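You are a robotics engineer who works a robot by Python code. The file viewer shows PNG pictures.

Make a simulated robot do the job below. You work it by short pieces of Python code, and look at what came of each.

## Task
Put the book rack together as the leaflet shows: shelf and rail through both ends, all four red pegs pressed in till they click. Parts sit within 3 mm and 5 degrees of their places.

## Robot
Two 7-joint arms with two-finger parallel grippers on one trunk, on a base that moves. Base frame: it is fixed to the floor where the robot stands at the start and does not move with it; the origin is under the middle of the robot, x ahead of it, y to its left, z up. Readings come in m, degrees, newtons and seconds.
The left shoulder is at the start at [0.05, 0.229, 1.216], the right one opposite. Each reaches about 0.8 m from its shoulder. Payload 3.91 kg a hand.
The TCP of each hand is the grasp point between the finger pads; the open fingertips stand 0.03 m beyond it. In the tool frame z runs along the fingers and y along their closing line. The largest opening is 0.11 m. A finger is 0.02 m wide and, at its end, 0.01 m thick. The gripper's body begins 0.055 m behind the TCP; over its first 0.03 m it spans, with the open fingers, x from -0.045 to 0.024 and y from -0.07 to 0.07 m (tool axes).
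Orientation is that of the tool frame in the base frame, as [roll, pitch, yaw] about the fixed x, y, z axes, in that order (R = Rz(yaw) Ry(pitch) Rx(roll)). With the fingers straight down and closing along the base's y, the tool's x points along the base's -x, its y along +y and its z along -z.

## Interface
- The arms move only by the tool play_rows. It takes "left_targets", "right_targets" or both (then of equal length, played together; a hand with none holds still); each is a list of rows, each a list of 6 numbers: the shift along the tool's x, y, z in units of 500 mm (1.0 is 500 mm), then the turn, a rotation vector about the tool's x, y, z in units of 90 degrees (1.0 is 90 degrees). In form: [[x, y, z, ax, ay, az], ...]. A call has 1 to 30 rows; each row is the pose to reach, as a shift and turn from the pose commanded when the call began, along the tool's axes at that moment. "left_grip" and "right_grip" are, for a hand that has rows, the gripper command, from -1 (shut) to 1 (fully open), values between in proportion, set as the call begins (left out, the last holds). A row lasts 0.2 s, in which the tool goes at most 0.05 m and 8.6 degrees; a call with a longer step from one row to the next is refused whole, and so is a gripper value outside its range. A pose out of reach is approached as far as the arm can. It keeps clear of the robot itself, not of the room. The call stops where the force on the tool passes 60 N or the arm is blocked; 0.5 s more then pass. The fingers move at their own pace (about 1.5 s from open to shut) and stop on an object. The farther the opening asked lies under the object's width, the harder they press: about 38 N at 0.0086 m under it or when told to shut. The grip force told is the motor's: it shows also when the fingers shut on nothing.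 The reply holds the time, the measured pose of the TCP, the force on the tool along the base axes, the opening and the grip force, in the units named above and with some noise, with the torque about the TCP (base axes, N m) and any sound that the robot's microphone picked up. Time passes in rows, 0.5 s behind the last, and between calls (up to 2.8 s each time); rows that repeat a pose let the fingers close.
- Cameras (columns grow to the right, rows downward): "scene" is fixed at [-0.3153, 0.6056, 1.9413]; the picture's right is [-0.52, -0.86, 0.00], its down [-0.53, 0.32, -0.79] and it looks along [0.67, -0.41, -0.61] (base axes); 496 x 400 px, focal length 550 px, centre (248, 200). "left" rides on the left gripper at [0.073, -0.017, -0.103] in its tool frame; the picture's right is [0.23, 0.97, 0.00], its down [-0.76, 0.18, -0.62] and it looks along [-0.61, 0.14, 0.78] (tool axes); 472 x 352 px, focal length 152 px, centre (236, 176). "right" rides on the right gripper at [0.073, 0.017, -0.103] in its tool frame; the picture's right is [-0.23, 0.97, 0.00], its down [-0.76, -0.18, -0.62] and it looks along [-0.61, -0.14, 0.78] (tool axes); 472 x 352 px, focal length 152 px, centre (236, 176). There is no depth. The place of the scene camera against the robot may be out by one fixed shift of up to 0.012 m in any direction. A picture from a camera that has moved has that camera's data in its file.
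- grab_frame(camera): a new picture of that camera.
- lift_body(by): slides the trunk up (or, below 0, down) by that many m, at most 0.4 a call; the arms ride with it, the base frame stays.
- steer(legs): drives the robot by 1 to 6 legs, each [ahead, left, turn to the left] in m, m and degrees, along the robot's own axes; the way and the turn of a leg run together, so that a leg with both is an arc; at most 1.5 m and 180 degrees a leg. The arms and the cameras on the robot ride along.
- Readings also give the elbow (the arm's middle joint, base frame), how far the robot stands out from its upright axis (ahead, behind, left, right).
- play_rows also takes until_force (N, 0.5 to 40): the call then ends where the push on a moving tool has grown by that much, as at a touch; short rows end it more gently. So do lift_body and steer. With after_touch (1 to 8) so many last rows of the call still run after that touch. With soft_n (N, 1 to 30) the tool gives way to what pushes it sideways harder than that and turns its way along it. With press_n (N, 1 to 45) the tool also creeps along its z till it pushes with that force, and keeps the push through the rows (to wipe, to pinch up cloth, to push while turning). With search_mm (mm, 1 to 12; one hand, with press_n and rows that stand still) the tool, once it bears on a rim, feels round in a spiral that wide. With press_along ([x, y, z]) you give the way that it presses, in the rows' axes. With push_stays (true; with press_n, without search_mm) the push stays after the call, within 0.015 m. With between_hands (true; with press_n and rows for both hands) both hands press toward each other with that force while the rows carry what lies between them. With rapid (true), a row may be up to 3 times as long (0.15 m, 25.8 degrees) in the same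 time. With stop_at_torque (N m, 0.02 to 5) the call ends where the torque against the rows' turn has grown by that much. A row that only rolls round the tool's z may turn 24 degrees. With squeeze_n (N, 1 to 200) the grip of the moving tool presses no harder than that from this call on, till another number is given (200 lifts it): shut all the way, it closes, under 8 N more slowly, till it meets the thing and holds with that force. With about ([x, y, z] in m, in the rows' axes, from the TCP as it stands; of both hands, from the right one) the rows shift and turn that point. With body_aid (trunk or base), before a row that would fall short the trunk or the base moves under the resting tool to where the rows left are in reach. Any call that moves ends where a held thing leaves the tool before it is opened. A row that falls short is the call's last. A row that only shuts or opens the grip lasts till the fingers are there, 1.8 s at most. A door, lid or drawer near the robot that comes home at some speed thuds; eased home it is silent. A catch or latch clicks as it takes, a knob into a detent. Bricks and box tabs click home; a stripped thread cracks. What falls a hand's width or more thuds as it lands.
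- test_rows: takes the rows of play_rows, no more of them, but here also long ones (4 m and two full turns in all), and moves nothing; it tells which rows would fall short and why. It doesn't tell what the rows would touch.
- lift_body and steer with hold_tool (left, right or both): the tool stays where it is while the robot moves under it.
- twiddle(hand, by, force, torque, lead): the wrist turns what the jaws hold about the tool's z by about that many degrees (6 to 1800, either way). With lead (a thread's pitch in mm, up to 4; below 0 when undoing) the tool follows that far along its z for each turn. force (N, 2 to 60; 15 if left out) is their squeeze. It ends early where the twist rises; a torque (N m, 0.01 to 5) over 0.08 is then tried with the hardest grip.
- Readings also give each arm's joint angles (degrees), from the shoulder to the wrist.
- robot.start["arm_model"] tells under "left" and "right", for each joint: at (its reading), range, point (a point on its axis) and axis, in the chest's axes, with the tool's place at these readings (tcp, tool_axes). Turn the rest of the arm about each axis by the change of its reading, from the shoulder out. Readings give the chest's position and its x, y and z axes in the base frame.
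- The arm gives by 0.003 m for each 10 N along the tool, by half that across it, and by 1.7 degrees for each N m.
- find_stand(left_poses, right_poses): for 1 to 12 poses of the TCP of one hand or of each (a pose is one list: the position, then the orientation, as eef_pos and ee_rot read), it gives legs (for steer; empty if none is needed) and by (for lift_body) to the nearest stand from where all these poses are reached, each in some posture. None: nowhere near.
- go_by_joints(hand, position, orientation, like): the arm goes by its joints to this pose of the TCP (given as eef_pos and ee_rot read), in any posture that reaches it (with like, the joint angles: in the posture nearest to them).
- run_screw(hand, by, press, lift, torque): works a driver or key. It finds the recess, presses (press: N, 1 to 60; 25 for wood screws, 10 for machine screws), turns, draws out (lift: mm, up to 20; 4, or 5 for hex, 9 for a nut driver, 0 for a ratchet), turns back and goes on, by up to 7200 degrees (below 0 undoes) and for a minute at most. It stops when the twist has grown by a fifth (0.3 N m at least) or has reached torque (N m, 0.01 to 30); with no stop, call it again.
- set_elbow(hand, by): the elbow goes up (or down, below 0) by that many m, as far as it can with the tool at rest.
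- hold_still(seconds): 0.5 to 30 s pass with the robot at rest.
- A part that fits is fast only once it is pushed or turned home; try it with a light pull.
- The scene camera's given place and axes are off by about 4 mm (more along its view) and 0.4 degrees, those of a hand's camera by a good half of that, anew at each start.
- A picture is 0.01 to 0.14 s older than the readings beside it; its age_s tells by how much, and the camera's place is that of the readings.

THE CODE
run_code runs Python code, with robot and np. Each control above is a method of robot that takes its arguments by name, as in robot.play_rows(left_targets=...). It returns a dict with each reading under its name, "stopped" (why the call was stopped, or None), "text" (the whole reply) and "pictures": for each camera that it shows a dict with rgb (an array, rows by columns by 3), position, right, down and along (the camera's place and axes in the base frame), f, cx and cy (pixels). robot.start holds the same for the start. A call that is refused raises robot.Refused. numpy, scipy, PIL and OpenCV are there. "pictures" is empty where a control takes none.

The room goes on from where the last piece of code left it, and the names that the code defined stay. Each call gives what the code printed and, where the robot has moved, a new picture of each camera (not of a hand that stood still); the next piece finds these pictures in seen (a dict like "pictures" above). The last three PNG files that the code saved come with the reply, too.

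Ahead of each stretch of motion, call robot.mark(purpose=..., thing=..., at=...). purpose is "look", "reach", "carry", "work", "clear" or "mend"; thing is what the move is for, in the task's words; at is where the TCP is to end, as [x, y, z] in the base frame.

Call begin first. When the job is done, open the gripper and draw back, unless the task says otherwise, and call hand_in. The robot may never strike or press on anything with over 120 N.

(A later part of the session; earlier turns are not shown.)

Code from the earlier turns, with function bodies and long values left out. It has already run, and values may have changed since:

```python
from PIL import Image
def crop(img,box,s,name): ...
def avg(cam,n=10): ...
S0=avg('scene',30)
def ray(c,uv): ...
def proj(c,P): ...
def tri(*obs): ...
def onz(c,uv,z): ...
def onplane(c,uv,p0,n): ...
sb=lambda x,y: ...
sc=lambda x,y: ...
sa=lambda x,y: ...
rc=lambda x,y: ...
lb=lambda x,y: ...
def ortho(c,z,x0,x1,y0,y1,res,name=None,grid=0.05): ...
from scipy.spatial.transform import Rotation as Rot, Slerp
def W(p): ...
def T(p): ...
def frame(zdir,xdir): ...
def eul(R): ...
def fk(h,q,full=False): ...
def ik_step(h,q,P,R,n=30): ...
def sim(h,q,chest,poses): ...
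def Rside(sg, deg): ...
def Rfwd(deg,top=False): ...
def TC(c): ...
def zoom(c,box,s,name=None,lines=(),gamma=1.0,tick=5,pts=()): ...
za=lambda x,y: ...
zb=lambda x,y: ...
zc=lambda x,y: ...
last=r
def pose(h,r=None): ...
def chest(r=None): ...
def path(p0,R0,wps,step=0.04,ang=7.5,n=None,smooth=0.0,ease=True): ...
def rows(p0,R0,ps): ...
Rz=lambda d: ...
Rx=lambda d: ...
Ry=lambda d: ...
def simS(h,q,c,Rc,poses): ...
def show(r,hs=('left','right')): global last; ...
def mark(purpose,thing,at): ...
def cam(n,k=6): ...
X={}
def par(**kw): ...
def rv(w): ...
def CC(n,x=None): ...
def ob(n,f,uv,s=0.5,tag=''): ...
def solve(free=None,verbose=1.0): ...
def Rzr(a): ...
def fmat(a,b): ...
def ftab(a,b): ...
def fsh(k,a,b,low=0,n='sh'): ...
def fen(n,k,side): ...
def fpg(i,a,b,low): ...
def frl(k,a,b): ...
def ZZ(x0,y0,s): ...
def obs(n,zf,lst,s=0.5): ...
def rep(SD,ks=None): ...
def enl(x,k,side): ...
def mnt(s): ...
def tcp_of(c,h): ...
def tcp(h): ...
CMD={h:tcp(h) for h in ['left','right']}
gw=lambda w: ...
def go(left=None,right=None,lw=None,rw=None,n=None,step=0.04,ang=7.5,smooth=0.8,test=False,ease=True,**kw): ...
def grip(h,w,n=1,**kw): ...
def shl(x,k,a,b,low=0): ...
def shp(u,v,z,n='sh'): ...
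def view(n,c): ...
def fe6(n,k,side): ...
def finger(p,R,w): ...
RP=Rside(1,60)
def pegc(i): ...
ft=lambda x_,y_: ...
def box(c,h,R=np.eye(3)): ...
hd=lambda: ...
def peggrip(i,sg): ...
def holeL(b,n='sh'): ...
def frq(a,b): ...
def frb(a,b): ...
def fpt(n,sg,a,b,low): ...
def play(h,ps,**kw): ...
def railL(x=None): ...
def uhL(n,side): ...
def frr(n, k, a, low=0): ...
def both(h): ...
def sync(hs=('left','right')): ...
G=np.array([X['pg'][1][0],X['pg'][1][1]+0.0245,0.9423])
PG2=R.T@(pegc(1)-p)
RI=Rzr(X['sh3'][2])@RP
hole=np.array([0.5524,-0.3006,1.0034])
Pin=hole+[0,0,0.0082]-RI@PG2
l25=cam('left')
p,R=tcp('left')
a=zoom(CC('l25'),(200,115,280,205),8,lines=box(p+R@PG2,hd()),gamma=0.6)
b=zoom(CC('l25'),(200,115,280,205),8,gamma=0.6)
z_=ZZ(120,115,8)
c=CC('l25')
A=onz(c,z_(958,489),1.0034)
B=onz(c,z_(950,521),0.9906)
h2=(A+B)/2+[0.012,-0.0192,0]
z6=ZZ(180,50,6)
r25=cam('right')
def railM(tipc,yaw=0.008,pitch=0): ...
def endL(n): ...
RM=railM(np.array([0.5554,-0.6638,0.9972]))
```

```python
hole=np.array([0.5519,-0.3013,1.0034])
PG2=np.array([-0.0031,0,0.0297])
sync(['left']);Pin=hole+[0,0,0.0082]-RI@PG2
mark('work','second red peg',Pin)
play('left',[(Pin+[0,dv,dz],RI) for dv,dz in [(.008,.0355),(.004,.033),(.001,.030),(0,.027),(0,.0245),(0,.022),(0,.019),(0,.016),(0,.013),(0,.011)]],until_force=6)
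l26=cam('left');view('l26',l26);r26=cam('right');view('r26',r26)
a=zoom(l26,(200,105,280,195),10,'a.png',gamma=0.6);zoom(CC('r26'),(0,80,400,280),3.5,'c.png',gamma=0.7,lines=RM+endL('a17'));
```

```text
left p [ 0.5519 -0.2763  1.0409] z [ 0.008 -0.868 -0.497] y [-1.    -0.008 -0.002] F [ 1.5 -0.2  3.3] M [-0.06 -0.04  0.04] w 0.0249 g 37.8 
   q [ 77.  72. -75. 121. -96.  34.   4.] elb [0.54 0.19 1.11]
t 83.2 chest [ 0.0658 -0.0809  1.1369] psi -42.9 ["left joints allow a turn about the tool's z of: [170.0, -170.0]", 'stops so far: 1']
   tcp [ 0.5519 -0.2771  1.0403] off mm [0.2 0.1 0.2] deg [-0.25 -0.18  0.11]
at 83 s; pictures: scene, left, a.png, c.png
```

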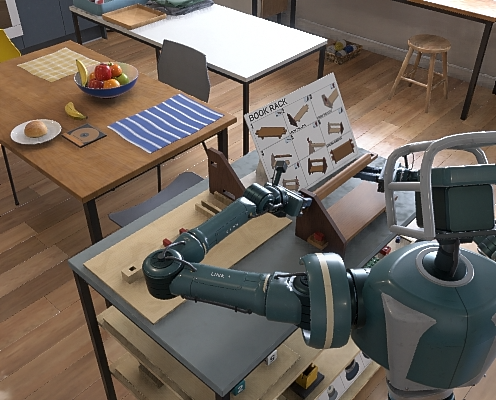

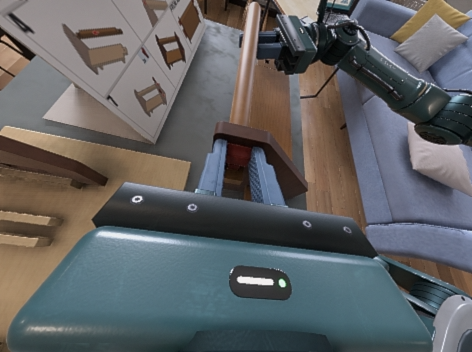

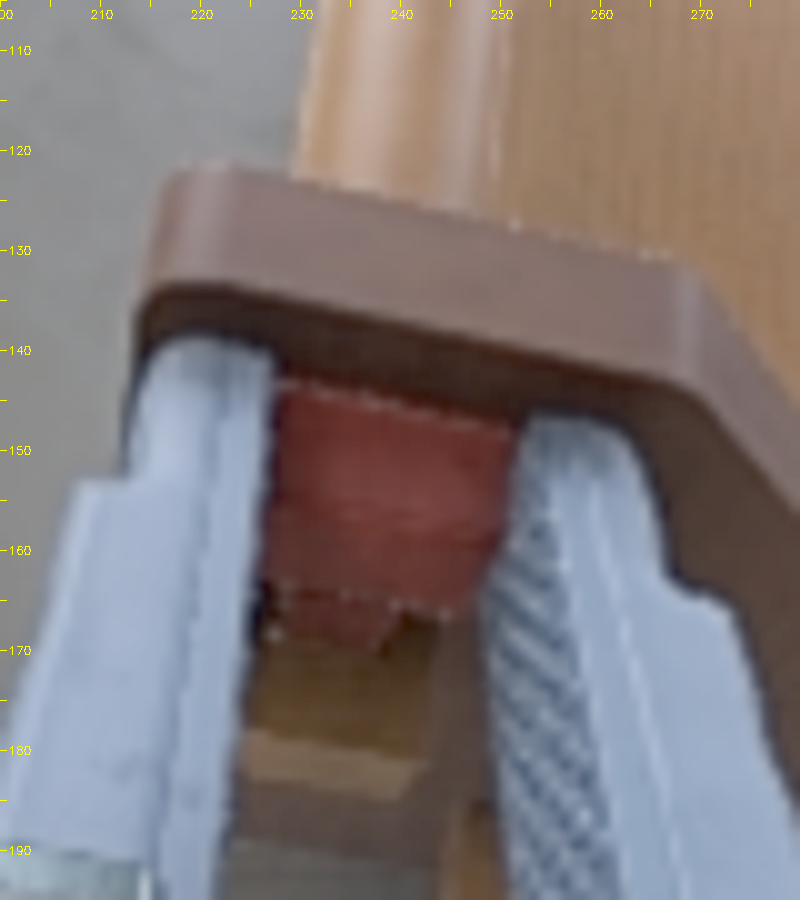

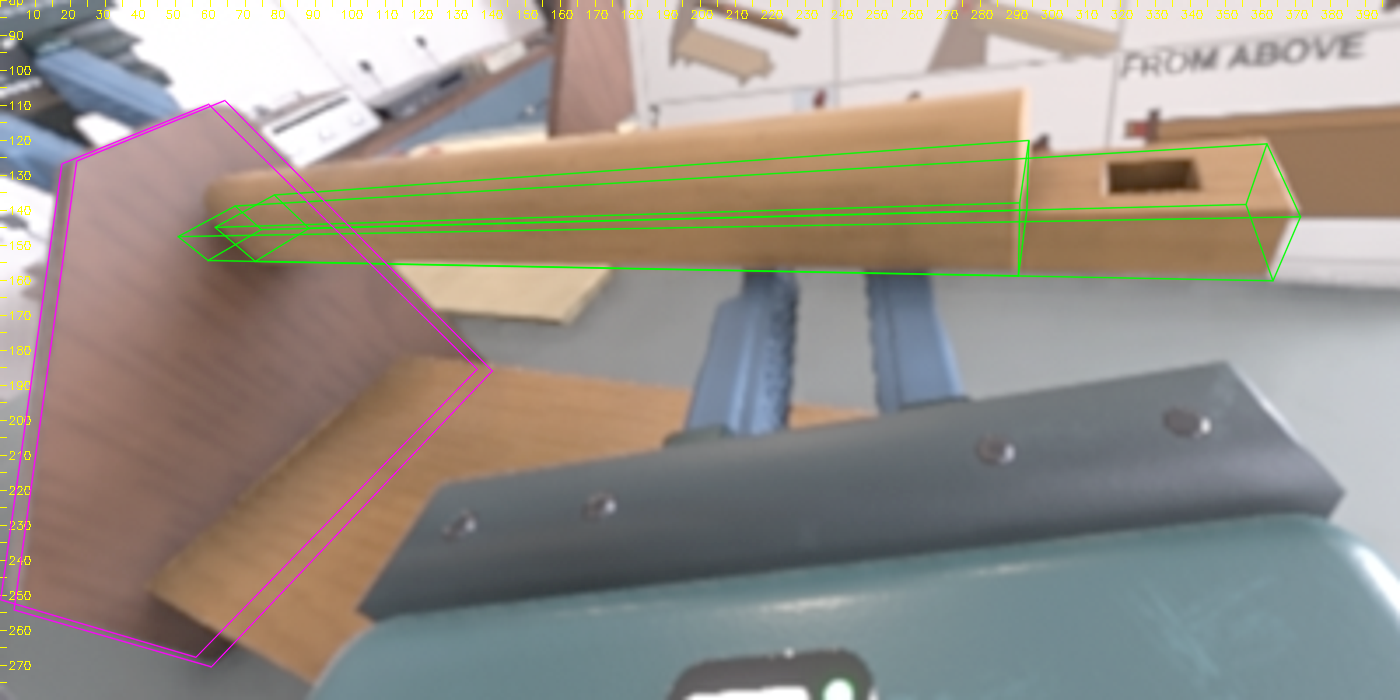

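```python
p,R=CMD['left']
b0=np.array([p[0]+0.0005,p[1]+0.0003,Pin[2]])
play('left',[(b0+[0,0,dz],R) for dz in [.009,.007,.005,.003,.001,-.001,-.003,-.0045,-.006]],until_force=22);show(last,('right',))
l27=cam('left');view('l27',l27);r27=cam('right');view('r27',r27)
a=zoom(l27,(200,105,280,195),10,'a.png',gamma=0.6);zoom(CC('r27'),(0,80,400,280),3.5,'c.png',gamma=0.7,lines=RM+endL('a17'));
```

```text
left p [ 0.5521 -0.2778  1.0311] z [ 0.009 -0.875 -0.485] y [-1.    -0.007 -0.006] F [-0.9  0.9 12.8] M [-0.23 -0.03 -0.03] w 0.0249 g 37.4 
   q [ 75.  72. -76. 121. -97.  31.   3.] elb [0.54 0.19 1.11]
t 85.3 chest [ 0.0651 -0.0809  1.1375] psi -42.9 ["left joints allow a turn about the tool's z of: [170.0, -170.0]", 'heard: snap', 'stops so far: 1']
   tcp [ 0.5514 -0.2766  1.0307] off mm [-0.8  0.2  7.5] deg [-1.08 -0.33 -0.06]
right p [ 0.5367 -0.5792  0.982 ] z [ 0.937  0.339 -0.085] y [ 0.34  -0.94  -0.001] F [ 0.2  0.4 -0.7] M [ 0.02 -0.01 -0.02] w 0.0205 g 0.0 
   q [ 58.  16. -44.  51. -58.  44. -78.] elb [ 0.09 -0.51  0.99]
t 85.3 chest [ 0.0651 -0.0809  1.1375] psi -42.9 ["left joints allow a turn about the tool's z of: [170.0, -170.0]", 'heard: snap', 'stops so far: 1']
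at 85 s; pictures: scene, left, a.png, c.png
```

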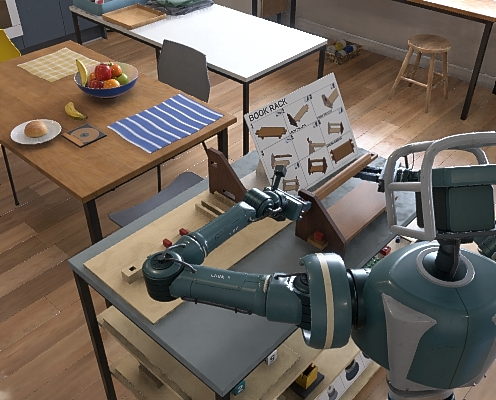

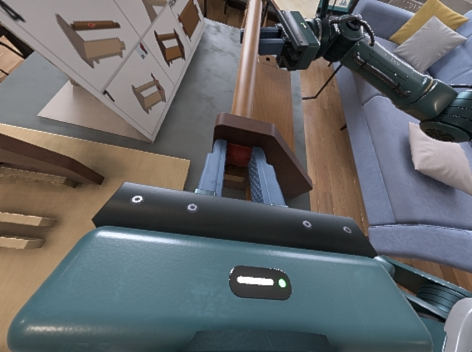

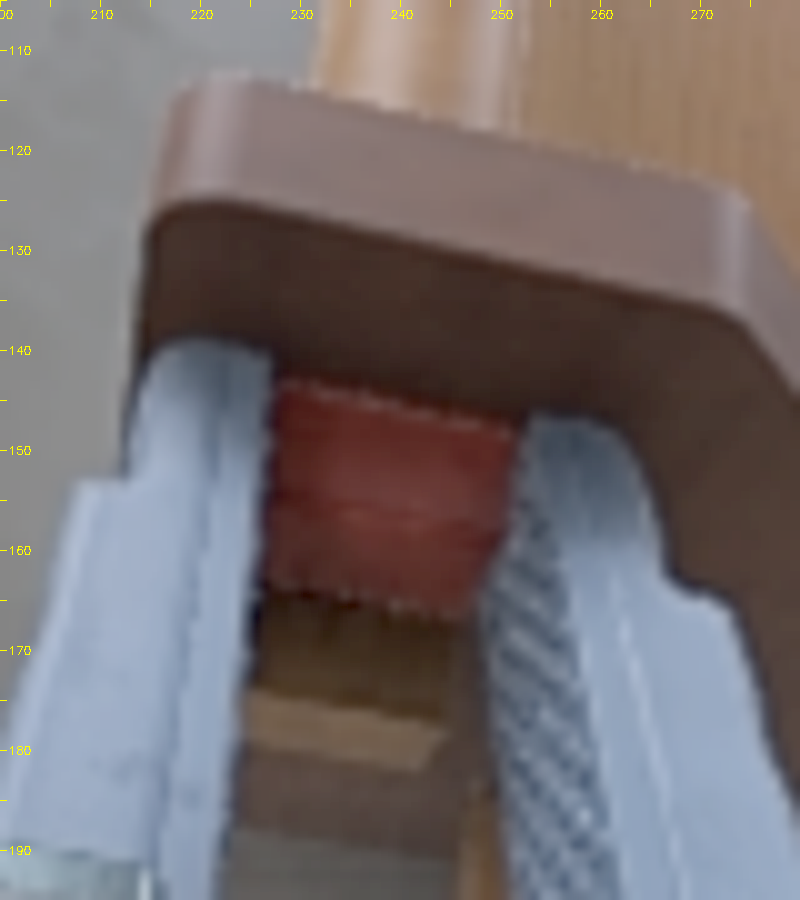

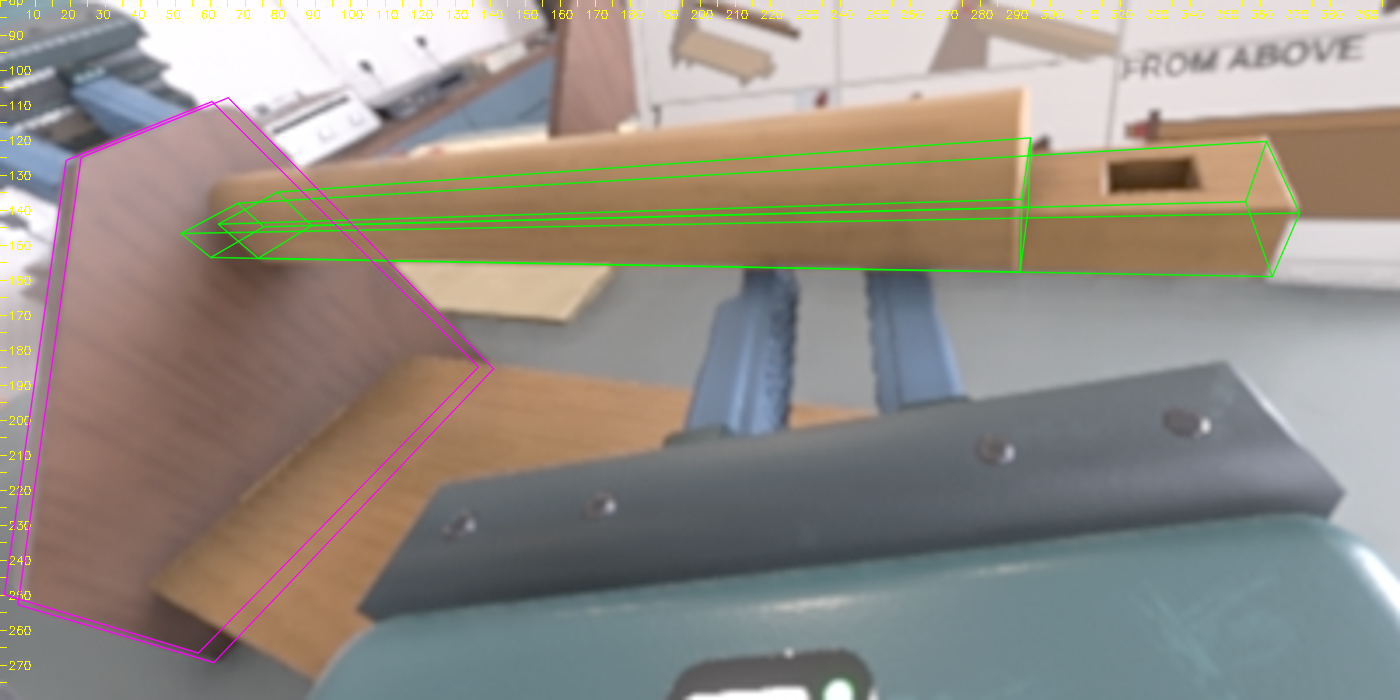

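```python
p,R=CMD['left']
play('left',[(p+[0,0,d],R) for d in [.004,.007,.0095,.0112]],until_force=19)
l28=cam('left');zoom(l28,(200,105,280,195),10,'a.png',gamma=0.6)
print('sofa',[onz(CC('r4'),q,z)[:2] for q in [(57,100),(62,200)] for z in (0,0.4)])
cM=np.array([0.068,-0.23,1.136])
RH=Rzr(0.008)@Rside(1,45);tipH=np.array([0.5543,-0.522,1.001]);PH=tipH-0.0293*RH[:,2]
simS('left',last['left_joint angles'],*chest(),[('hold',PH,RH)])
simS('left',[90,15,-80,60,-85,60,0],cM,np.eye(3),[('hold',PH,RH)])
RE=Rfwd(50,True)
simS('right',last['right_joint angles'],cM,np.eye(3),[('sup',*CMD['right']),('up',[0.47,-0.55,1.09],Rfwd(70,True)),('pre',[0.73,-0.282,1.07],RE),('pick',[0.80,-0.282,0.985],RE),('lift',[0.72,-0.282,1.16],RE),('over',[0.55,-0.5,1.17],RE),('over2',[0.49,-0.70,1.16],RE),('fit',[0.481,-0.68,0.978],RE),('fit',[0.481,-0.631,0.978],RE)])
```

```text
left p [ 0.5514 -0.2773  1.0324] z [ 0.006 -0.864 -0.503] y [-1.    -0.007  0.002] F [-0.3  0.1 -3.2] M [ 0.07 -0.02  0.02] w 0.0249 g 37.8 
   q [ 76.  72. -75. 121. -96.  34.   3.] elb [0.54 0.19 1.11]
t 86.5 chest [ 0.0664 -0.0803  1.1364] psi -42.9 ["left joints allow a turn about the tool's z of: [170.0, -170.0]", 'stops so far: 1']
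   tcp [ 0.552  -0.276   1.0331] off mm [-0.2  0.8 -1.3] deg [ 0.21  0.06 -0.04]
sofa [array([-0.7733, -1.2742]), array([-0.4598, -0.9616]), array([-0.7758, -2.5481]), array([-0.4614, -1.808 ])]
left hold [ 86.  23. -80.  73. -98.  52.   3.] err 0.0002 elbow [ 0.54 -0.07  1.12]
left hold [ 86. -16. -78.  50. -81.  57. -29.] err 0.0002 elbow [ 0.41 -0.1   1.12]
right sup [ -0.  95. -32. 120. -76. -28. -24.] err 0.0001 elbow [ 0.13 -0.77  1.15]
right up [  6. 140. -22. 144.  -6. -40. -39.] err 0.0612 elbow [ 0.11 -0.66  1.37]
right pre [ -66.  147.   71.   84.   61.  -61. -101.] err 0.1762 elbow [ 0.37 -0.61  1.24]
right pick [-66. 147.  60.  72.  58. -47. -96.] err 0.2827 elbow [ 0.37 -0.61  1.24]
right lift [ -66.  147.   83.   80.   66.  -71. -112.] err 0.2756 elbow [ 0.37 -0.61  1.24]
right over [ -59.  113.   88.  122.   72.  -77. -122.] err 0.1463 elbow [ 0.24 -0.74  1.21]
right over2 [ -57.   82.   90.  115.   85.  -74. -162.] err 0.0001 elbow [ 0.1  -0.77  1.12]
right fit [ -66.   71.   64.  126.   61.  -45. -153.] err 0.0002 elbow [ 0.05 -0.76  1.09]
right fit [ -65.   75.   61.  133.   51.  -49. -139.] err 0.0000 elbow [ 0.07 -0.76  1.1 ]
at 87 s; pictures: scene, a.png
```

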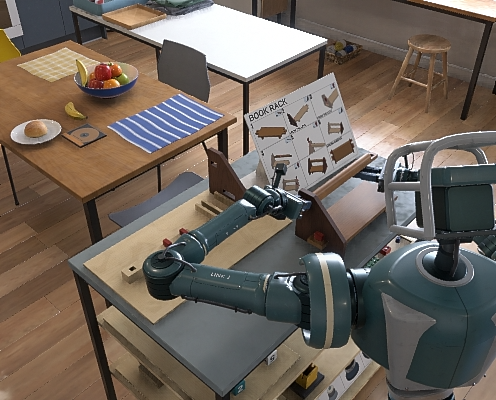

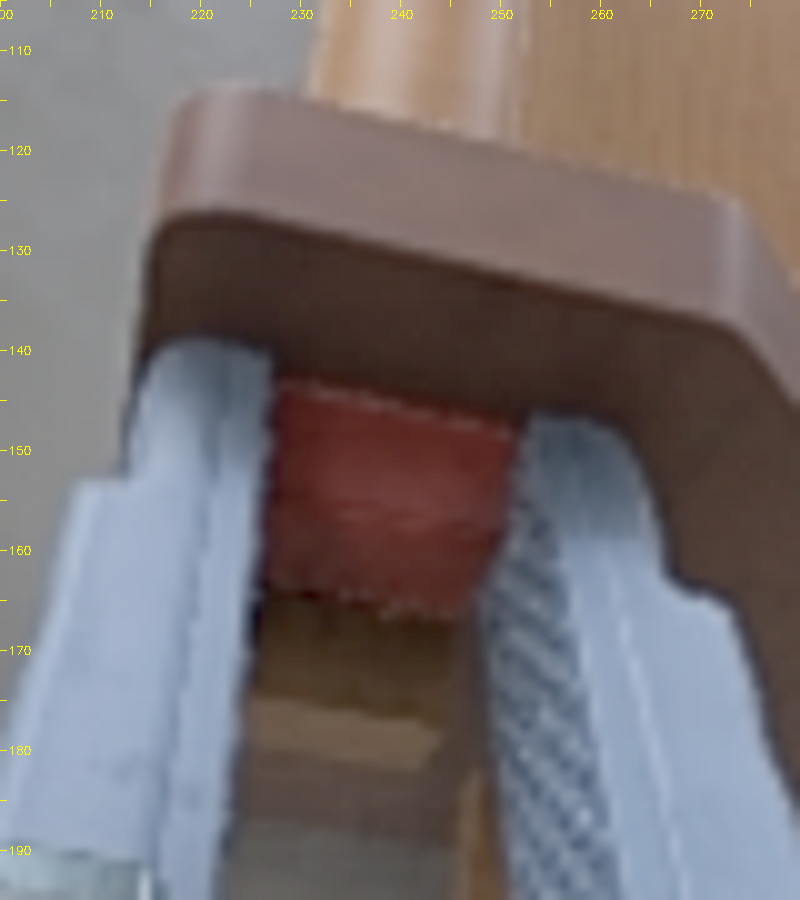

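```python
p,R=CMD['left']
mark('clear','second red peg',p+[0,0.05,0.06])
go(left=[(p+[0,0.0003,-0.0028],R)],lw=0.046,n=2)
sync();p,R=CMD['left'];pr,Rr=CMD['right']
RS2=Rz(20)@Rfwd(78,True);PS2=np.array([0.563,-0.571,0.964])-0.0293*RS2[:,2]
go(left=[(p+[0,0.025,0.015],R),(p+[0,0.04,0.075],R)],right=[(PS2,RS2)],step=0.02)
l29=cam('left');view('l29',l29);r29=cam('right');view('r29',r29);s29=cam('scene');view('s29',s29)
zoom(CC('s29'),(285,145,385,260),9,'b.png',gamma=0.6,lines=RM);zoom(CC('r29'),(0,40,440,260),3,'c.png',gamma=0.7,lines=RM+endL('a17'));
```

```text
left p [ 0.5527 -0.2778  1.0315] z [ 0.006 -0.864 -0.503] y [-1.    -0.007  0.001] F [-0.3  1.2 -0.4] M [-0.03 -0.   -0.02] w 0.046 g 0.0 
   q [ 76.  72. -75. 121. -96.  33.   3.] elb [0.54 0.18 1.11]
t 87.2 chest [ 0.0662 -0.0801  1.1365] psi -42.9 ["left joints allow a turn about the tool's z of: [170.0, -170.0]", 'stops so far: 1']
   left tcp [ 0.5525 -0.2775  1.0326] off mm [ 0.3 -1.   1.1] deg [ 0.24  0.1  -0.1 ]
left p [ 0.553  -0.2368  1.1057] z [ 0.006 -0.864 -0.503] y [-1.    -0.007  0.001] F [-0.5 -1.2  0.6] M [-0.02 -0.    0.02] w 0.046 g 0.0 
   q [ 82.  79. -67. 123. -81.  43.  -2.] elb [0.52 0.22 1.13]
right p [ 0.5364 -0.581   0.9704] z [ 0.919  0.333 -0.211] y [ 0.34  -0.94  -0.003] F [ 0.5 -0.7 -0.5] M [ 0.03  0.   -0.02] w 0.0205 g 0.6 
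   q [ 60.  19. -50.  53. -63.  43. -70.] elb [ 0.09 -0.52  1.  ]
t 88.9 chest [ 0.0662 -0.0802  1.1365] psi -42.9 ["left joints allow a turn about the tool's z of: [170.0, -170.0]", "right joints allow a turn about the tool's z of: [290.0, -100.0]", 'stops so far: 1']
   left tcp [ 0.5523 -0.2364  1.1076] off mm [-0.3  1.3  0.5] deg [ 0.05  0.01 -0.02]
   right tcp [ 0.5365 -0.5807  0.9684] off mm [ 0.4  0.1 -1.7] deg [ 0.21  0.35 -0.22]
at 89 s; pictures: scene, right, left, b.png, c.png
```

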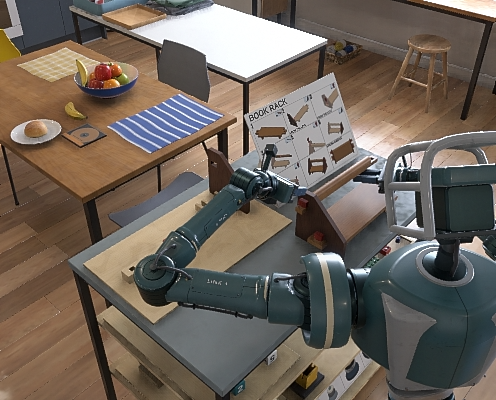

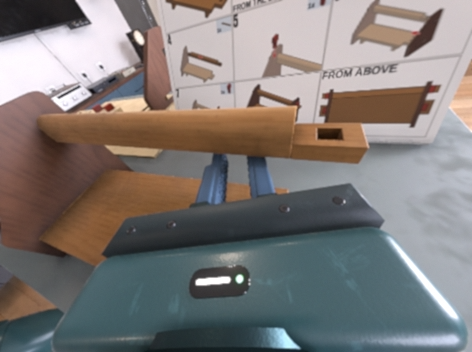

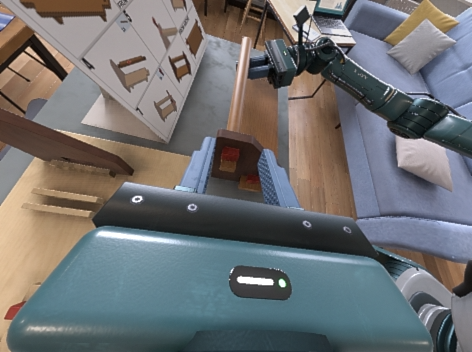

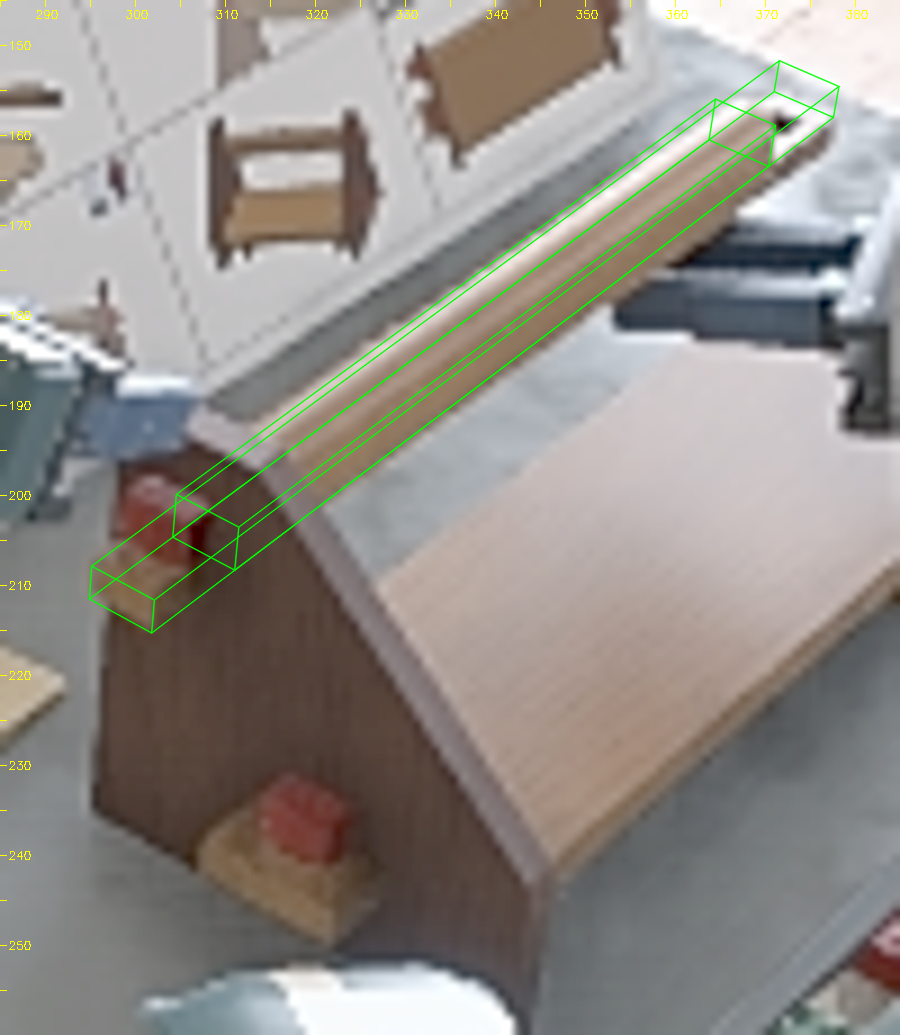

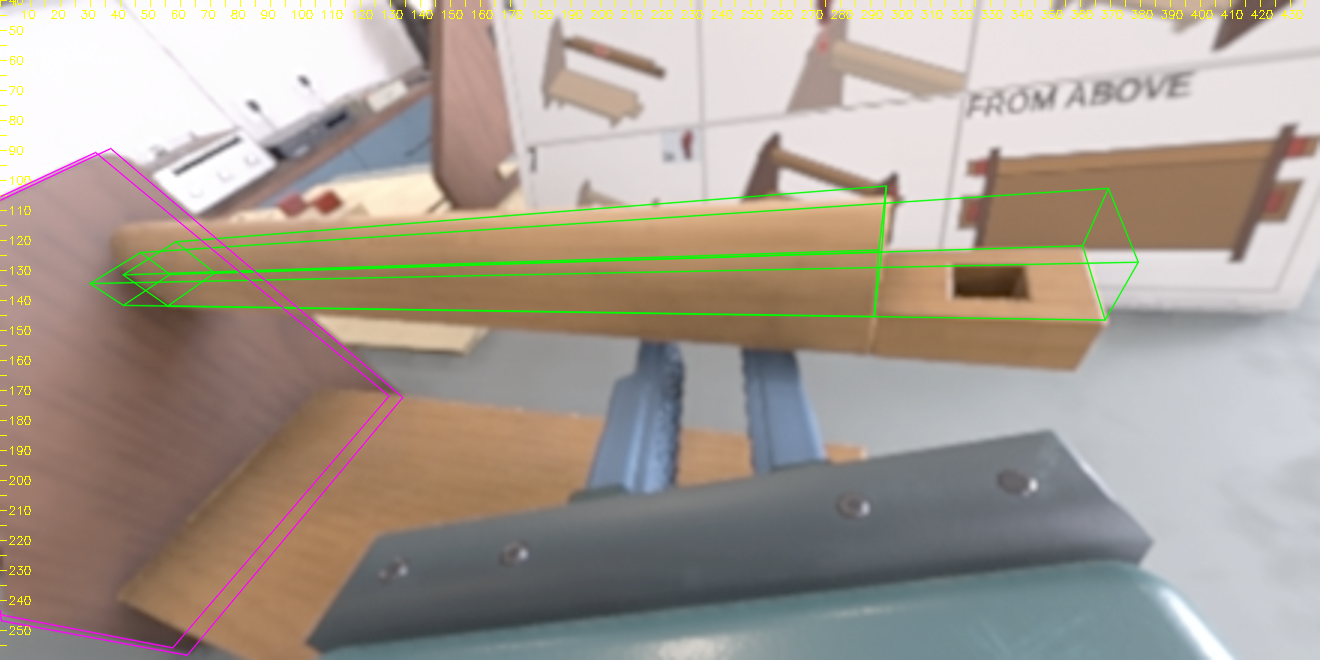

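```python
sync(['right'])
RS3=Rz(20)@Rfwd(65,True);PS3=np.array([0.559,-0.572,0.942])-0.0293*RS3[:,2]
mark('clear','rail',PS3)
go(right=[(PS3,RS3)],step=0.005,ang=3,until_force=5)
r30=cam('right');view('r30',r30);s30=cam('scene');view('s30',s30);l30=cam('left');view('l30',l30)
zoom(CC('s30'),(285,145,385,260),9,'b.png',gamma=0.6,lines=RM);zoom(CC('r30'),(0,0,440,240),3,'c.png',gamma=0.7,lines=endL('a17'));zoom(l30,(195,20,305,200),6,'a.png',gamma=0.7);
```

```text
right p [ 0.5335 -0.5821  0.9547] z [ 0.851  0.313 -0.421] y [ 0.348 -0.937  0.007] F [-0.1  0.  -0.8] M [ 0.   -0.02  0.  ] w 0.0205 g 0.1 
   q [ 67.  20. -59.  52. -70.  46. -58.] elb [ 0.09 -0.54  1.03]
t 90.4 chest [ 0.0662 -0.0801  1.1365] psi -42.9 ["right joints allow a turn about the tool's z of: [280.0, -110.0]", 'stops so far: 1']
   right tcp [ 0.5342 -0.5819  0.9547] off mm [ 0.2 -0.8  0.3] deg [-0.2  -0.39  0.43]
at 90 s; pictures: scene, right, b.png, c.png, a.png
```

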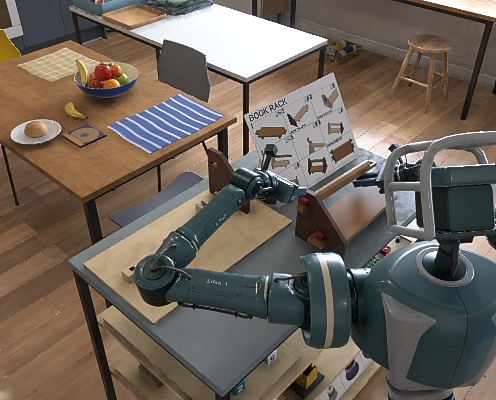

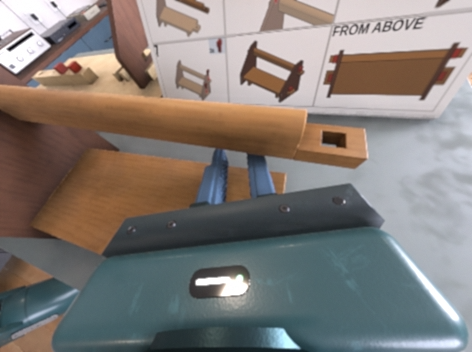

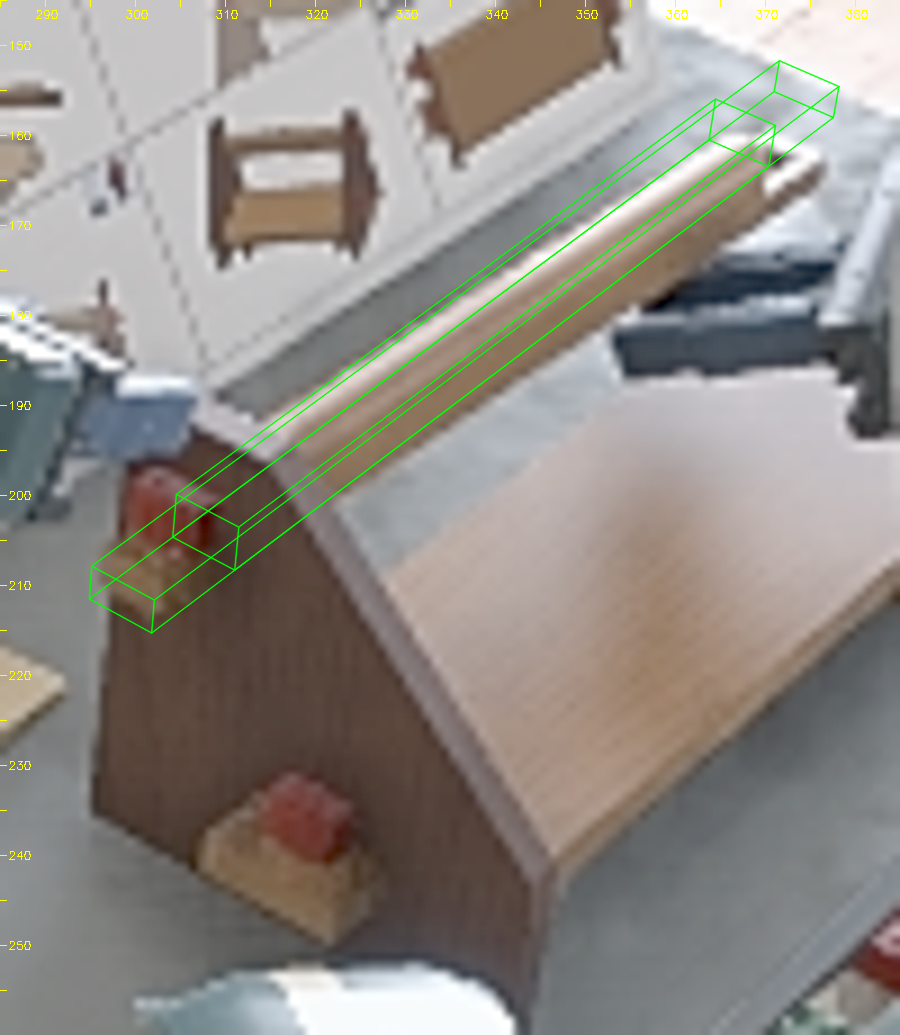

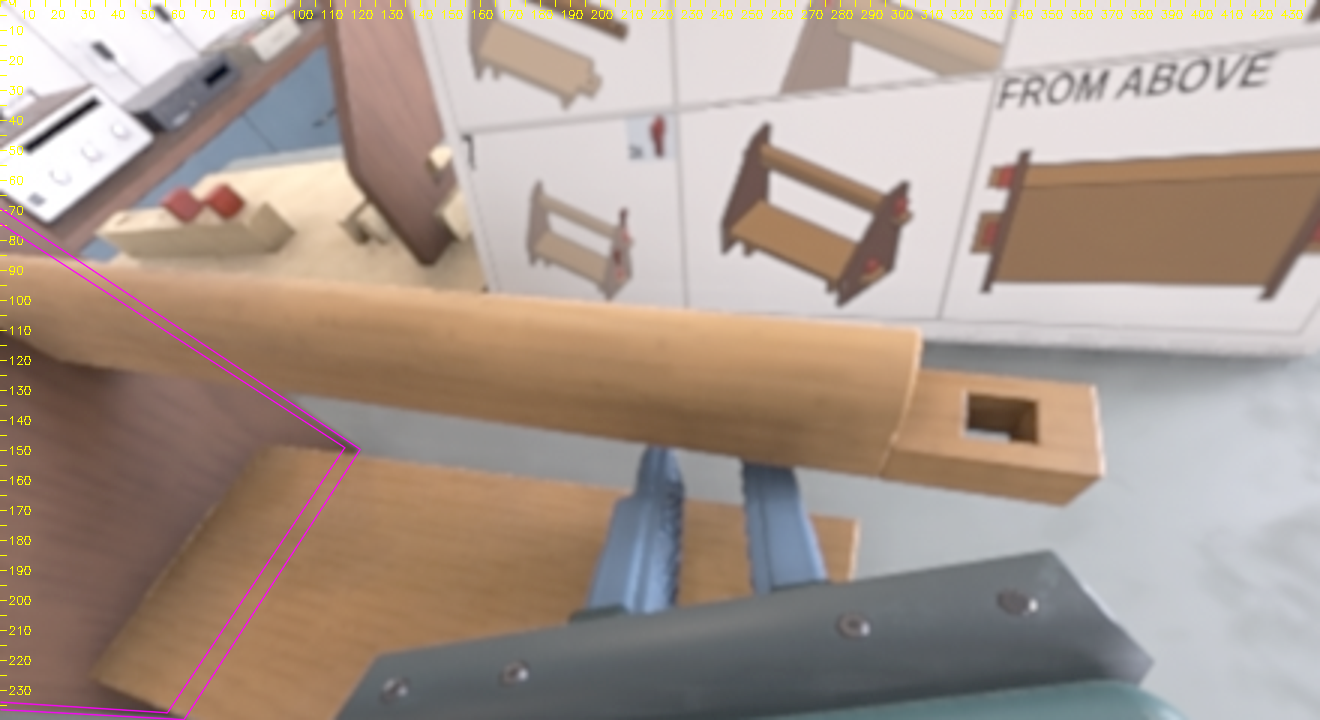

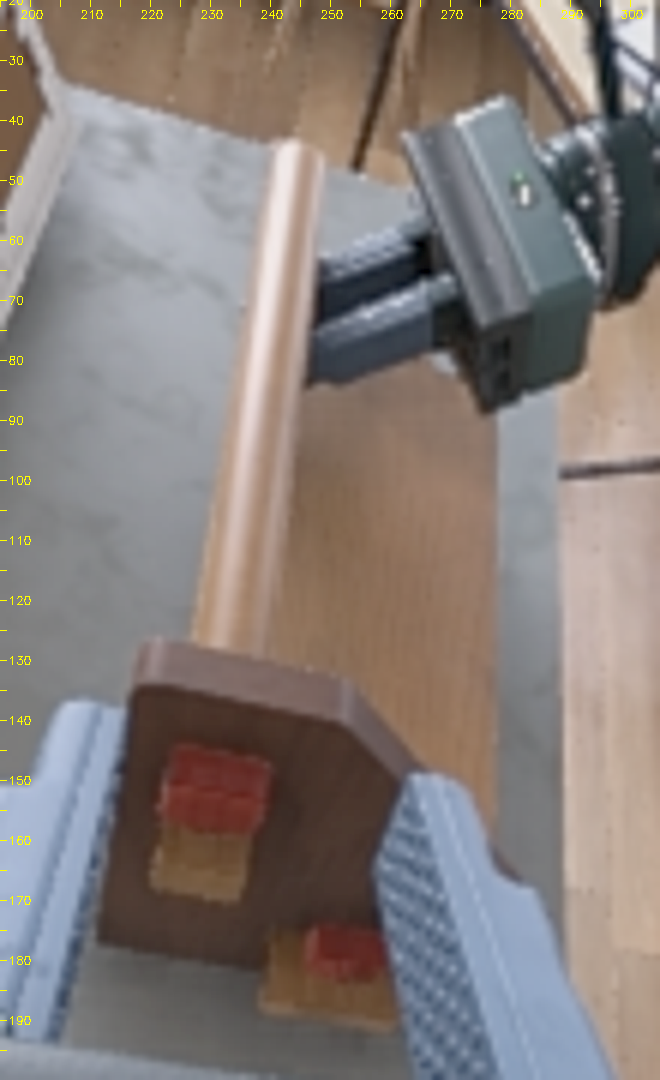

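```python
par(t30=([0.556,-0.663,0.962,0.1,0,0.008],[.006,.004,.01,.03,.03,.02]))
obs('r30',ZZ(0,0,3),[(frr('t30','t',1),(1096,385)),(frr('t30','t',-1),(1106,475)),(frr('t30','t',-1,1),(1066,507)),(frr('t30','q',(1,1)),(1038,401)),(frr('t30','q',(-1,1)),(1039,446)),(frr('t30','q',(1,-1)),(967,392)),(frr('t30','r',-1,1),(879,478))],0.6)
obs('r30',ZZ(0,0,3),[(fsh('c',1,-1,0,'sh3'),(860,520))],0.6)
SD=solve(['t30','v_r30'],9);rep(SD,['t30'])
t=X['t30'];Rr=rv(t[3:]);p,R=tcp('right')
for s in [0.07,0.08,0.09,0.11,0.12]:
    q=t[:3]+Rr@[-0.012,s,-0.0064];print(R.T@(q-p))
```

```text
t30 [ 0.5569 -0.6665  0.9669  0.0975 -0.0002  0.0094] +- [0.0008 0.0005 0.0009 0.0162 0.0188 0.0118]
[ 0.0132  0.0171 -0.0013]
[0.0156 0.0077 0.0013]
[ 0.0179 -0.0016  0.004 ]
[ 0.0226 -0.0204  0.0093]
[ 0.025  -0.0297  0.0119]
at 90 s; pictures: none, as the robot has not moved
```

```python
def simS(h,q,c,Rc,poses):
    p0,r0=fk(h,q)
    for name,P,R in poses:
        P=Rc.T@(np.array(P)-c);R=Rc.T@R;sl=Slerp([0,1],Rot.from_matrix([r0,R]));em=0
        for s in np.linspace(0,1,25)[1:]:
            q,e,el=ik_step(h,q,p0+(P-p0)*s,sl(s).as_matrix());em=max(em,e)
        print(h,name,np.round(q),'err %.4f'%em,'elbow',np.round(Rc@el+c,2),'wrist',np.round(Rc@fk(h,q,True)[2][5]+c,3));p0,r0=P,R
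    return q
cp,cR=chest();cM=np.array([0.068,-0.19,1.1365]);RMs=Rz(-4)
RE=Rfwd(48,True);G2=np.array([0.808,-0.282,0.993])
Ppre2=np.array([0.715,-0.29,1.13])
Pup=cp+cR@RMs.T@(Ppre2-cM);Rup=cR@RMs.T@RE;print(Pup)
p,R=CMD['right']
wr=[(p+[-0.02,-0.004,-0.003],R),(p+[-0.045,-0.01,0.005],R),(p+[-0.055,-0.005,0.09],Slerp([0,1],Rot.from_matrix([R,Rup]))(0.45).as_matrix()),(Pup,Rup)]
q=simS('right',last['right_joint angles'],cp,cR,[(str(i),*w) for i,w in enumerate(wr)])
q=simS('right',q,cM,RMs,[('pre',G2-0.07*RE[:,2],RE),('pick',G2,RE),('lift',G2+[0,0,0.04],RE),('lift2',[0.70,-0.282,1.165],RE),('over',[0.56,-0.5,1.16],RE),('over2',[0.50,-0.70,1.15],RE),('fit',[0.489,-0.685,0.986],RE),('fit',[0.489,-0.631,0.986],RE)])
simS('left',last['left_joint angles'],cM,RMs,[('over',PH+[0,0.05,0.07],RH),('hold',PH,RH)]);
go(right=wr,test=True)
```

```text
[ 0.5071 -0.5641  1.1299]
right 0 [ 65.  24. -60.  58. -71.  45. -56.] err 0.0000 elbow [ 0.07 -0.54  1.02] wrist [ 0.352 -0.644  1.032]
right 1 [ 64.  29. -59.  64. -71.  45. -54.] err 0.0000 elbow [ 0.04 -0.56  1.02] wrist [ 0.327 -0.65   1.04 ]
right 2 [  81.   36.  -74.   86. -111.   43.   18.] err 0.0000 elbow [ 0.02 -0.58  1.1 ] wrist [ 0.32  -0.572  1.147]
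right 3 [  96.   17.  -77.   76. -127.   77.   55.] err 0.0002 elbow [ 0.12 -0.54  1.17] wrist [ 0.397 -0.475  1.257]
right pre [  88.   13.  -81.   66. -133.   66.   55.] err 0.0000 elbow [ 0.4  -0.49  1.13] wrist [ 0.615 -0.282  1.167]
right pick [  85.    3.  -82.   43. -131.   54.   46.] err 0.0001 elbow [ 0.41 -0.44  1.11] wrist [ 0.667 -0.282  1.12 ]
right lift [  89.    3.  -80.   43. -129.   58.   43.] err 0.0000 elbow [ 0.41 -0.44  1.13] wrist [ 0.667 -0.282  1.16 ]
right lift2 [ 100.   17.  -75.   77. -124.   81.   55.] err 0.0001 elbow [ 0.39 -0.51  1.19] wrist [ 0.559 -0.282  1.292]
right over [  95.   64.  -67.  116. -111.   82.   46.] err 0.0002 elbow [ 0.24 -0.7   1.16] wrist [ 0.419 -0.5    1.287]
right over2 [ 91.  91. -65. 105. -92.  68.  11.] err 0.0001 elbow [ 0.09 -0.73  1.15] wrist [ 0.359 -0.7    1.277]
right fit [  78.   99.  -84.  115. -106.   38.   20.] err 0.0002 elbow [ 0.05 -0.73  1.15] wrist [ 0.348 -0.685  1.113]
right fit [  78.   97.  -84.  124. -118.   42.   36.] err 0.0000 elbow [ 0.07 -0.73  1.14] wrist [ 0.348 -0.631  1.113]
left over [ 92.  -9. -74.  57. -80.  62. -22.] err 0.0000 elbow [ 0.43 -0.05  1.15] wrist [ 0.553 -0.317  1.226]
left hold [ 86. -19. -77.  44. -82.  56. -29.] err 0.0000 elbow [ 0.41 -0.1   1.12] wrist [ 0.553 -0.367  1.156]
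11 every row is in reach
at 90 s; pictures: scene
```

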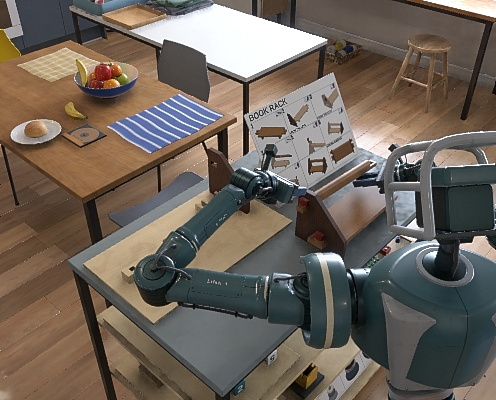

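```python
mark('clear','rail',wr[1][0])
go(right=wr[:2],step=0.012)
mark('reach','second end',Ppre2)
go(right=wr[2:],rw=0.045)
s31=cam('scene');r31=cam('right')
show(robot.steer(legs=[[0.046,-0.102,38.9]]));sync()
r32=cam('right');view('r32',r32);s32=cam('scene');view('s32',s32);l32=cam('left');view('l32',l32)
e2L=[(np.array([fen('e2',k,s)(X) for k in ['fb','ft','tf','tr','rb','fb']]),(255,0,255)) for s in (1,-1)]
zoom(CC('r32'),(150,60,330,220),6,'a.png',gamma=0.7,lines=e2L);zoom(TC(S0)|{'rgb':s31['rgb']},(285,145,385,260),8,'b.png',gamma=0.6);
```

```text
right p [ 0.4889 -0.5901  0.9613] z [ 0.852  0.312 -0.421] y [ 0.347 -0.938  0.007] F [-0.  -0.5 -0.2] M [-0.01  0.01  0.  ] w 0.0205 g 0.0 
   q [ 64.  29. -59.  65. -71.  45. -54.] elb [ 0.04 -0.56  1.02]
t 91.8 chest [ 0.066  -0.08    1.1365] psi -42.9 ["right joints allow a turn about the tool's z of: [280.0, -120.0]", 'stops so far: 1']
   right tcp [ 0.4895 -0.5903  0.9617] off mm [0.4 0.8 2.3] deg [-0.25 -0.36  0.31]
right p [ 0.5072 -0.563   1.1299] z [ 0.581 -0.467 -0.667] y [-0.625 -0.781  0.002] F [-0.1 -0.4  0.1] M [0.02 0.02 0.01] w 0.0455 g 0.0 
   q [  97.   18.  -78.   77. -126.   77.   55.] elb [ 0.11 -0.54  1.18]
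t 94.2 chest [ 0.066  -0.0803  1.1364] psi -42.9 ["right joints allow a turn about the tool's z of: [140.0, -230.0]", 'stops so far: 1']
   right tcp [ 0.5066 -0.5632  1.1304] off mm [-0.5  0.9  0.5] deg [-0.25 -0.1   0.27]
left p [ 0.5423 -0.0037  1.1069] z [ 0.551 -0.666 -0.503] y [-0.77  -0.638  0.002] F [ 0.  -0.3 -0.6] M [-0.02  0.06  0.03] w 0.046 g 0.0 
   q [ 82.  79. -67. 123. -81.  43.  -2.] elb [0.23 0.33 1.13]
right p [ 0.714  -0.2866  1.1301] z [ 0.747  0.006 -0.665] y [ 0.012 -1.     0.003] F [ 0.4 -0.1 -0.2] M [-0.   -0.01 -0.01] w 0.0455 g 0.0 
   q [  97.   18.  -78.   77. -126.   77.   55.] elb [ 0.4  -0.52  1.18]
t 96.6 chest [ 0.0683 -0.1915  1.1357] psi -3.6 ['stops so far: 1']
at 97 s; pictures: scene, right, left, a.png, b.png
```

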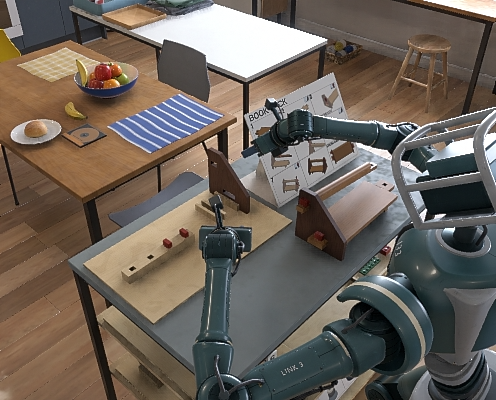

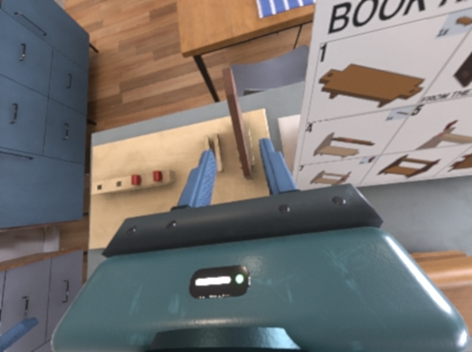

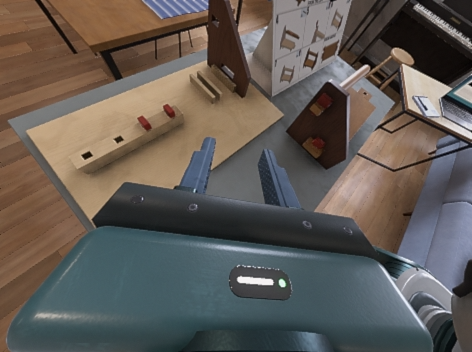

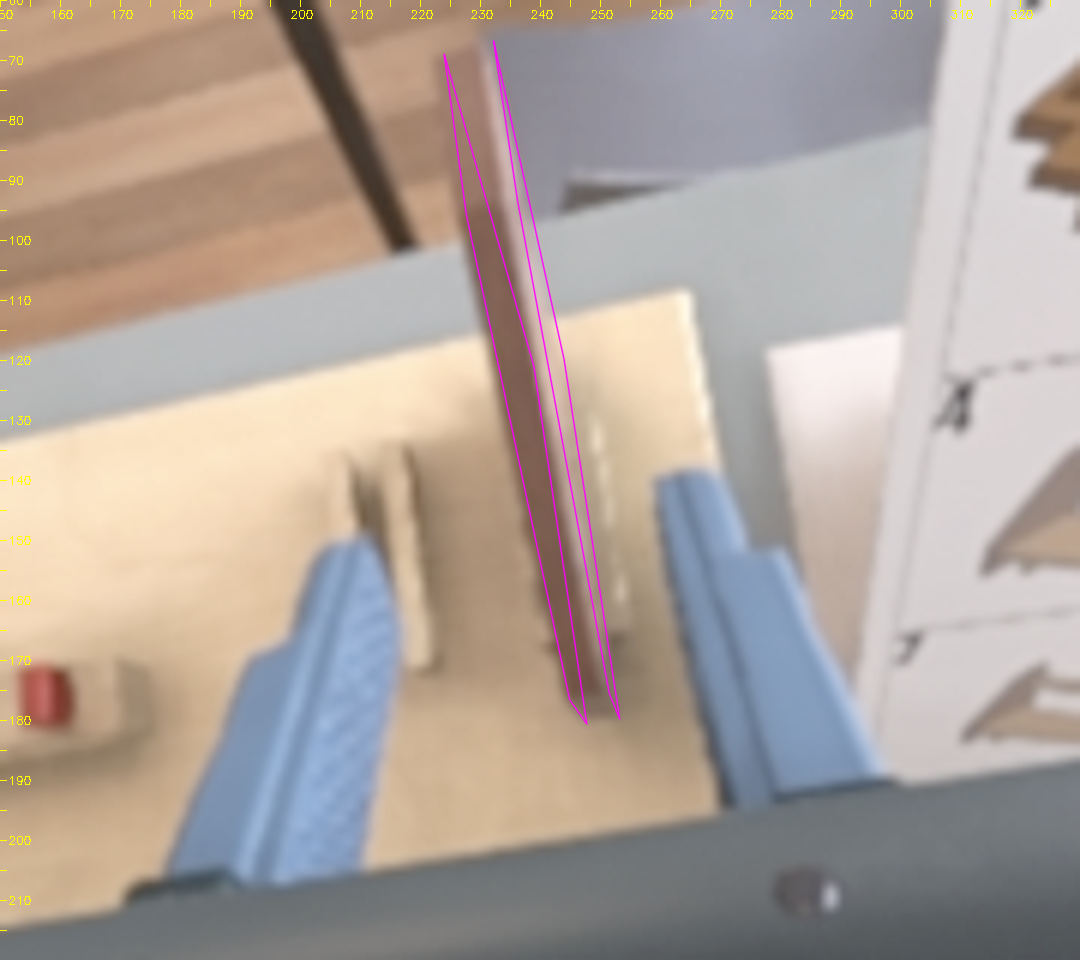

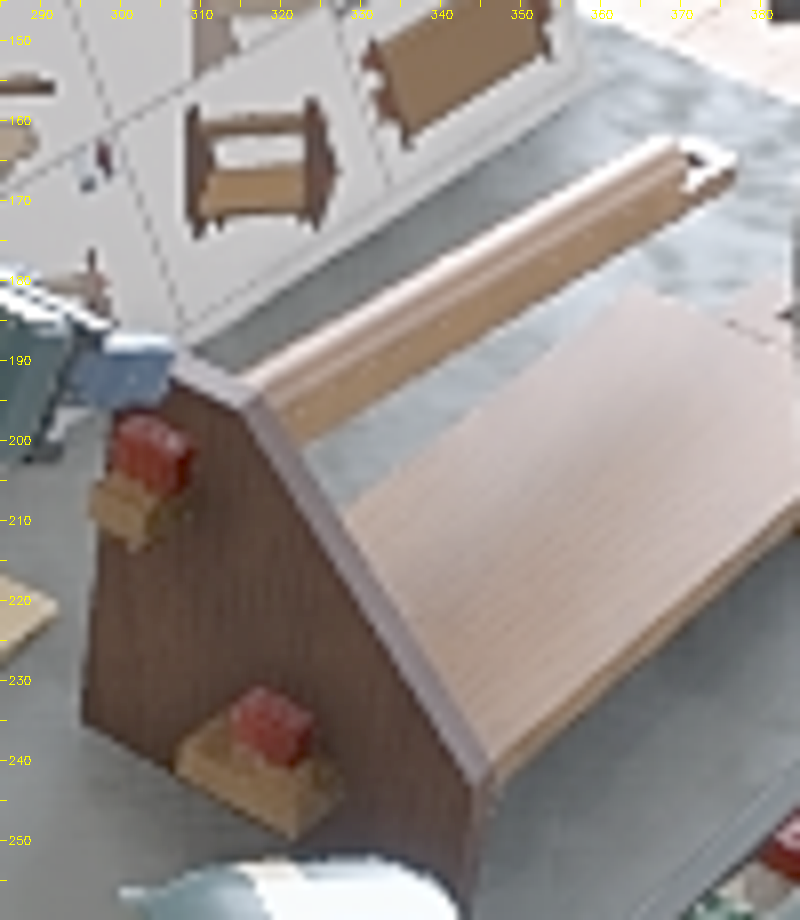

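```python
G2=np.array([0.808,-0.2813,0.993])
mark('reach','second end',G2)
go(right=[(G2-0.07*RE[:,2],RE),(G2,RE)],test=True)
go(right=[(G2-0.075*RE[:,2],RE),(G2-0.025*RE[:,2],RE)],step=0.025)
el=T(last['right_elbow'])
if el[2]>1.10 and not last['stopped']:
    sync(['right']);go(right=[(G2,RE)],step=0.008,until_force=6)
r33=cam('right');view('r33',r33);l33=cam('left');view('l33',l33)
zoom(CC('r33'),(130,0,330,220),5,'a.png',gamma=0.7,lines=e2L+finger(*tcp('right'),0.0455));zoom(CC('l33'),(180,0,400,180),5,'b.png',gamma=0.7,lines=e2L);
```

```text
6 every row is in reach
right p [ 0.788  -0.2811  1.0098] z [ 0.745  0.002 -0.667] y [ 0.004 -1.     0.001] F [0.6 1.  0.4] M [ 0.   -0.02 -0.02] w 0.0455 g 0.2 
   q [  87.    8.  -83.   54. -132.   59.   51.] elb [ 0.41 -0.47  1.12]
t 98.5 chest [ 0.0684 -0.1916  1.1357] psi -3.6 ["right joints allow a turn about the tool's z of: [140.0, -230.0]", 'stops so far: 1']
   right tcp [ 0.7884 -0.2806  1.0096] off mm [-1.   0.7 -0.1] deg [-0.11 -0.24  0.23]
right p [ 0.8091 -0.2837  0.9923] z [ 0.741 -0.003 -0.672] y [-0.007 -1.    -0.004] F [-0.4 -0.1 -0.1] M [0.   0.01 0.03] w 0.0455 g 0.1 
   q [  85.    3.  -82.   43. -131.   54.   46.] elb [ 0.41 -0.44  1.11]
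t 100.0 chest [ 0.0684 -0.1916  1.1357] psi -3.6 ["right joints allow a turn about the tool's z of: [140.0, -220.0]", 'stops so far: 1']
   right tcp [ 0.8094 -0.2823  0.9921] off mm [ 1.4 -1.  -0.9] deg [ 0.29  0.16 -0.3 ]
at 100 s; pictures: scene, right, a.png, b.png
```

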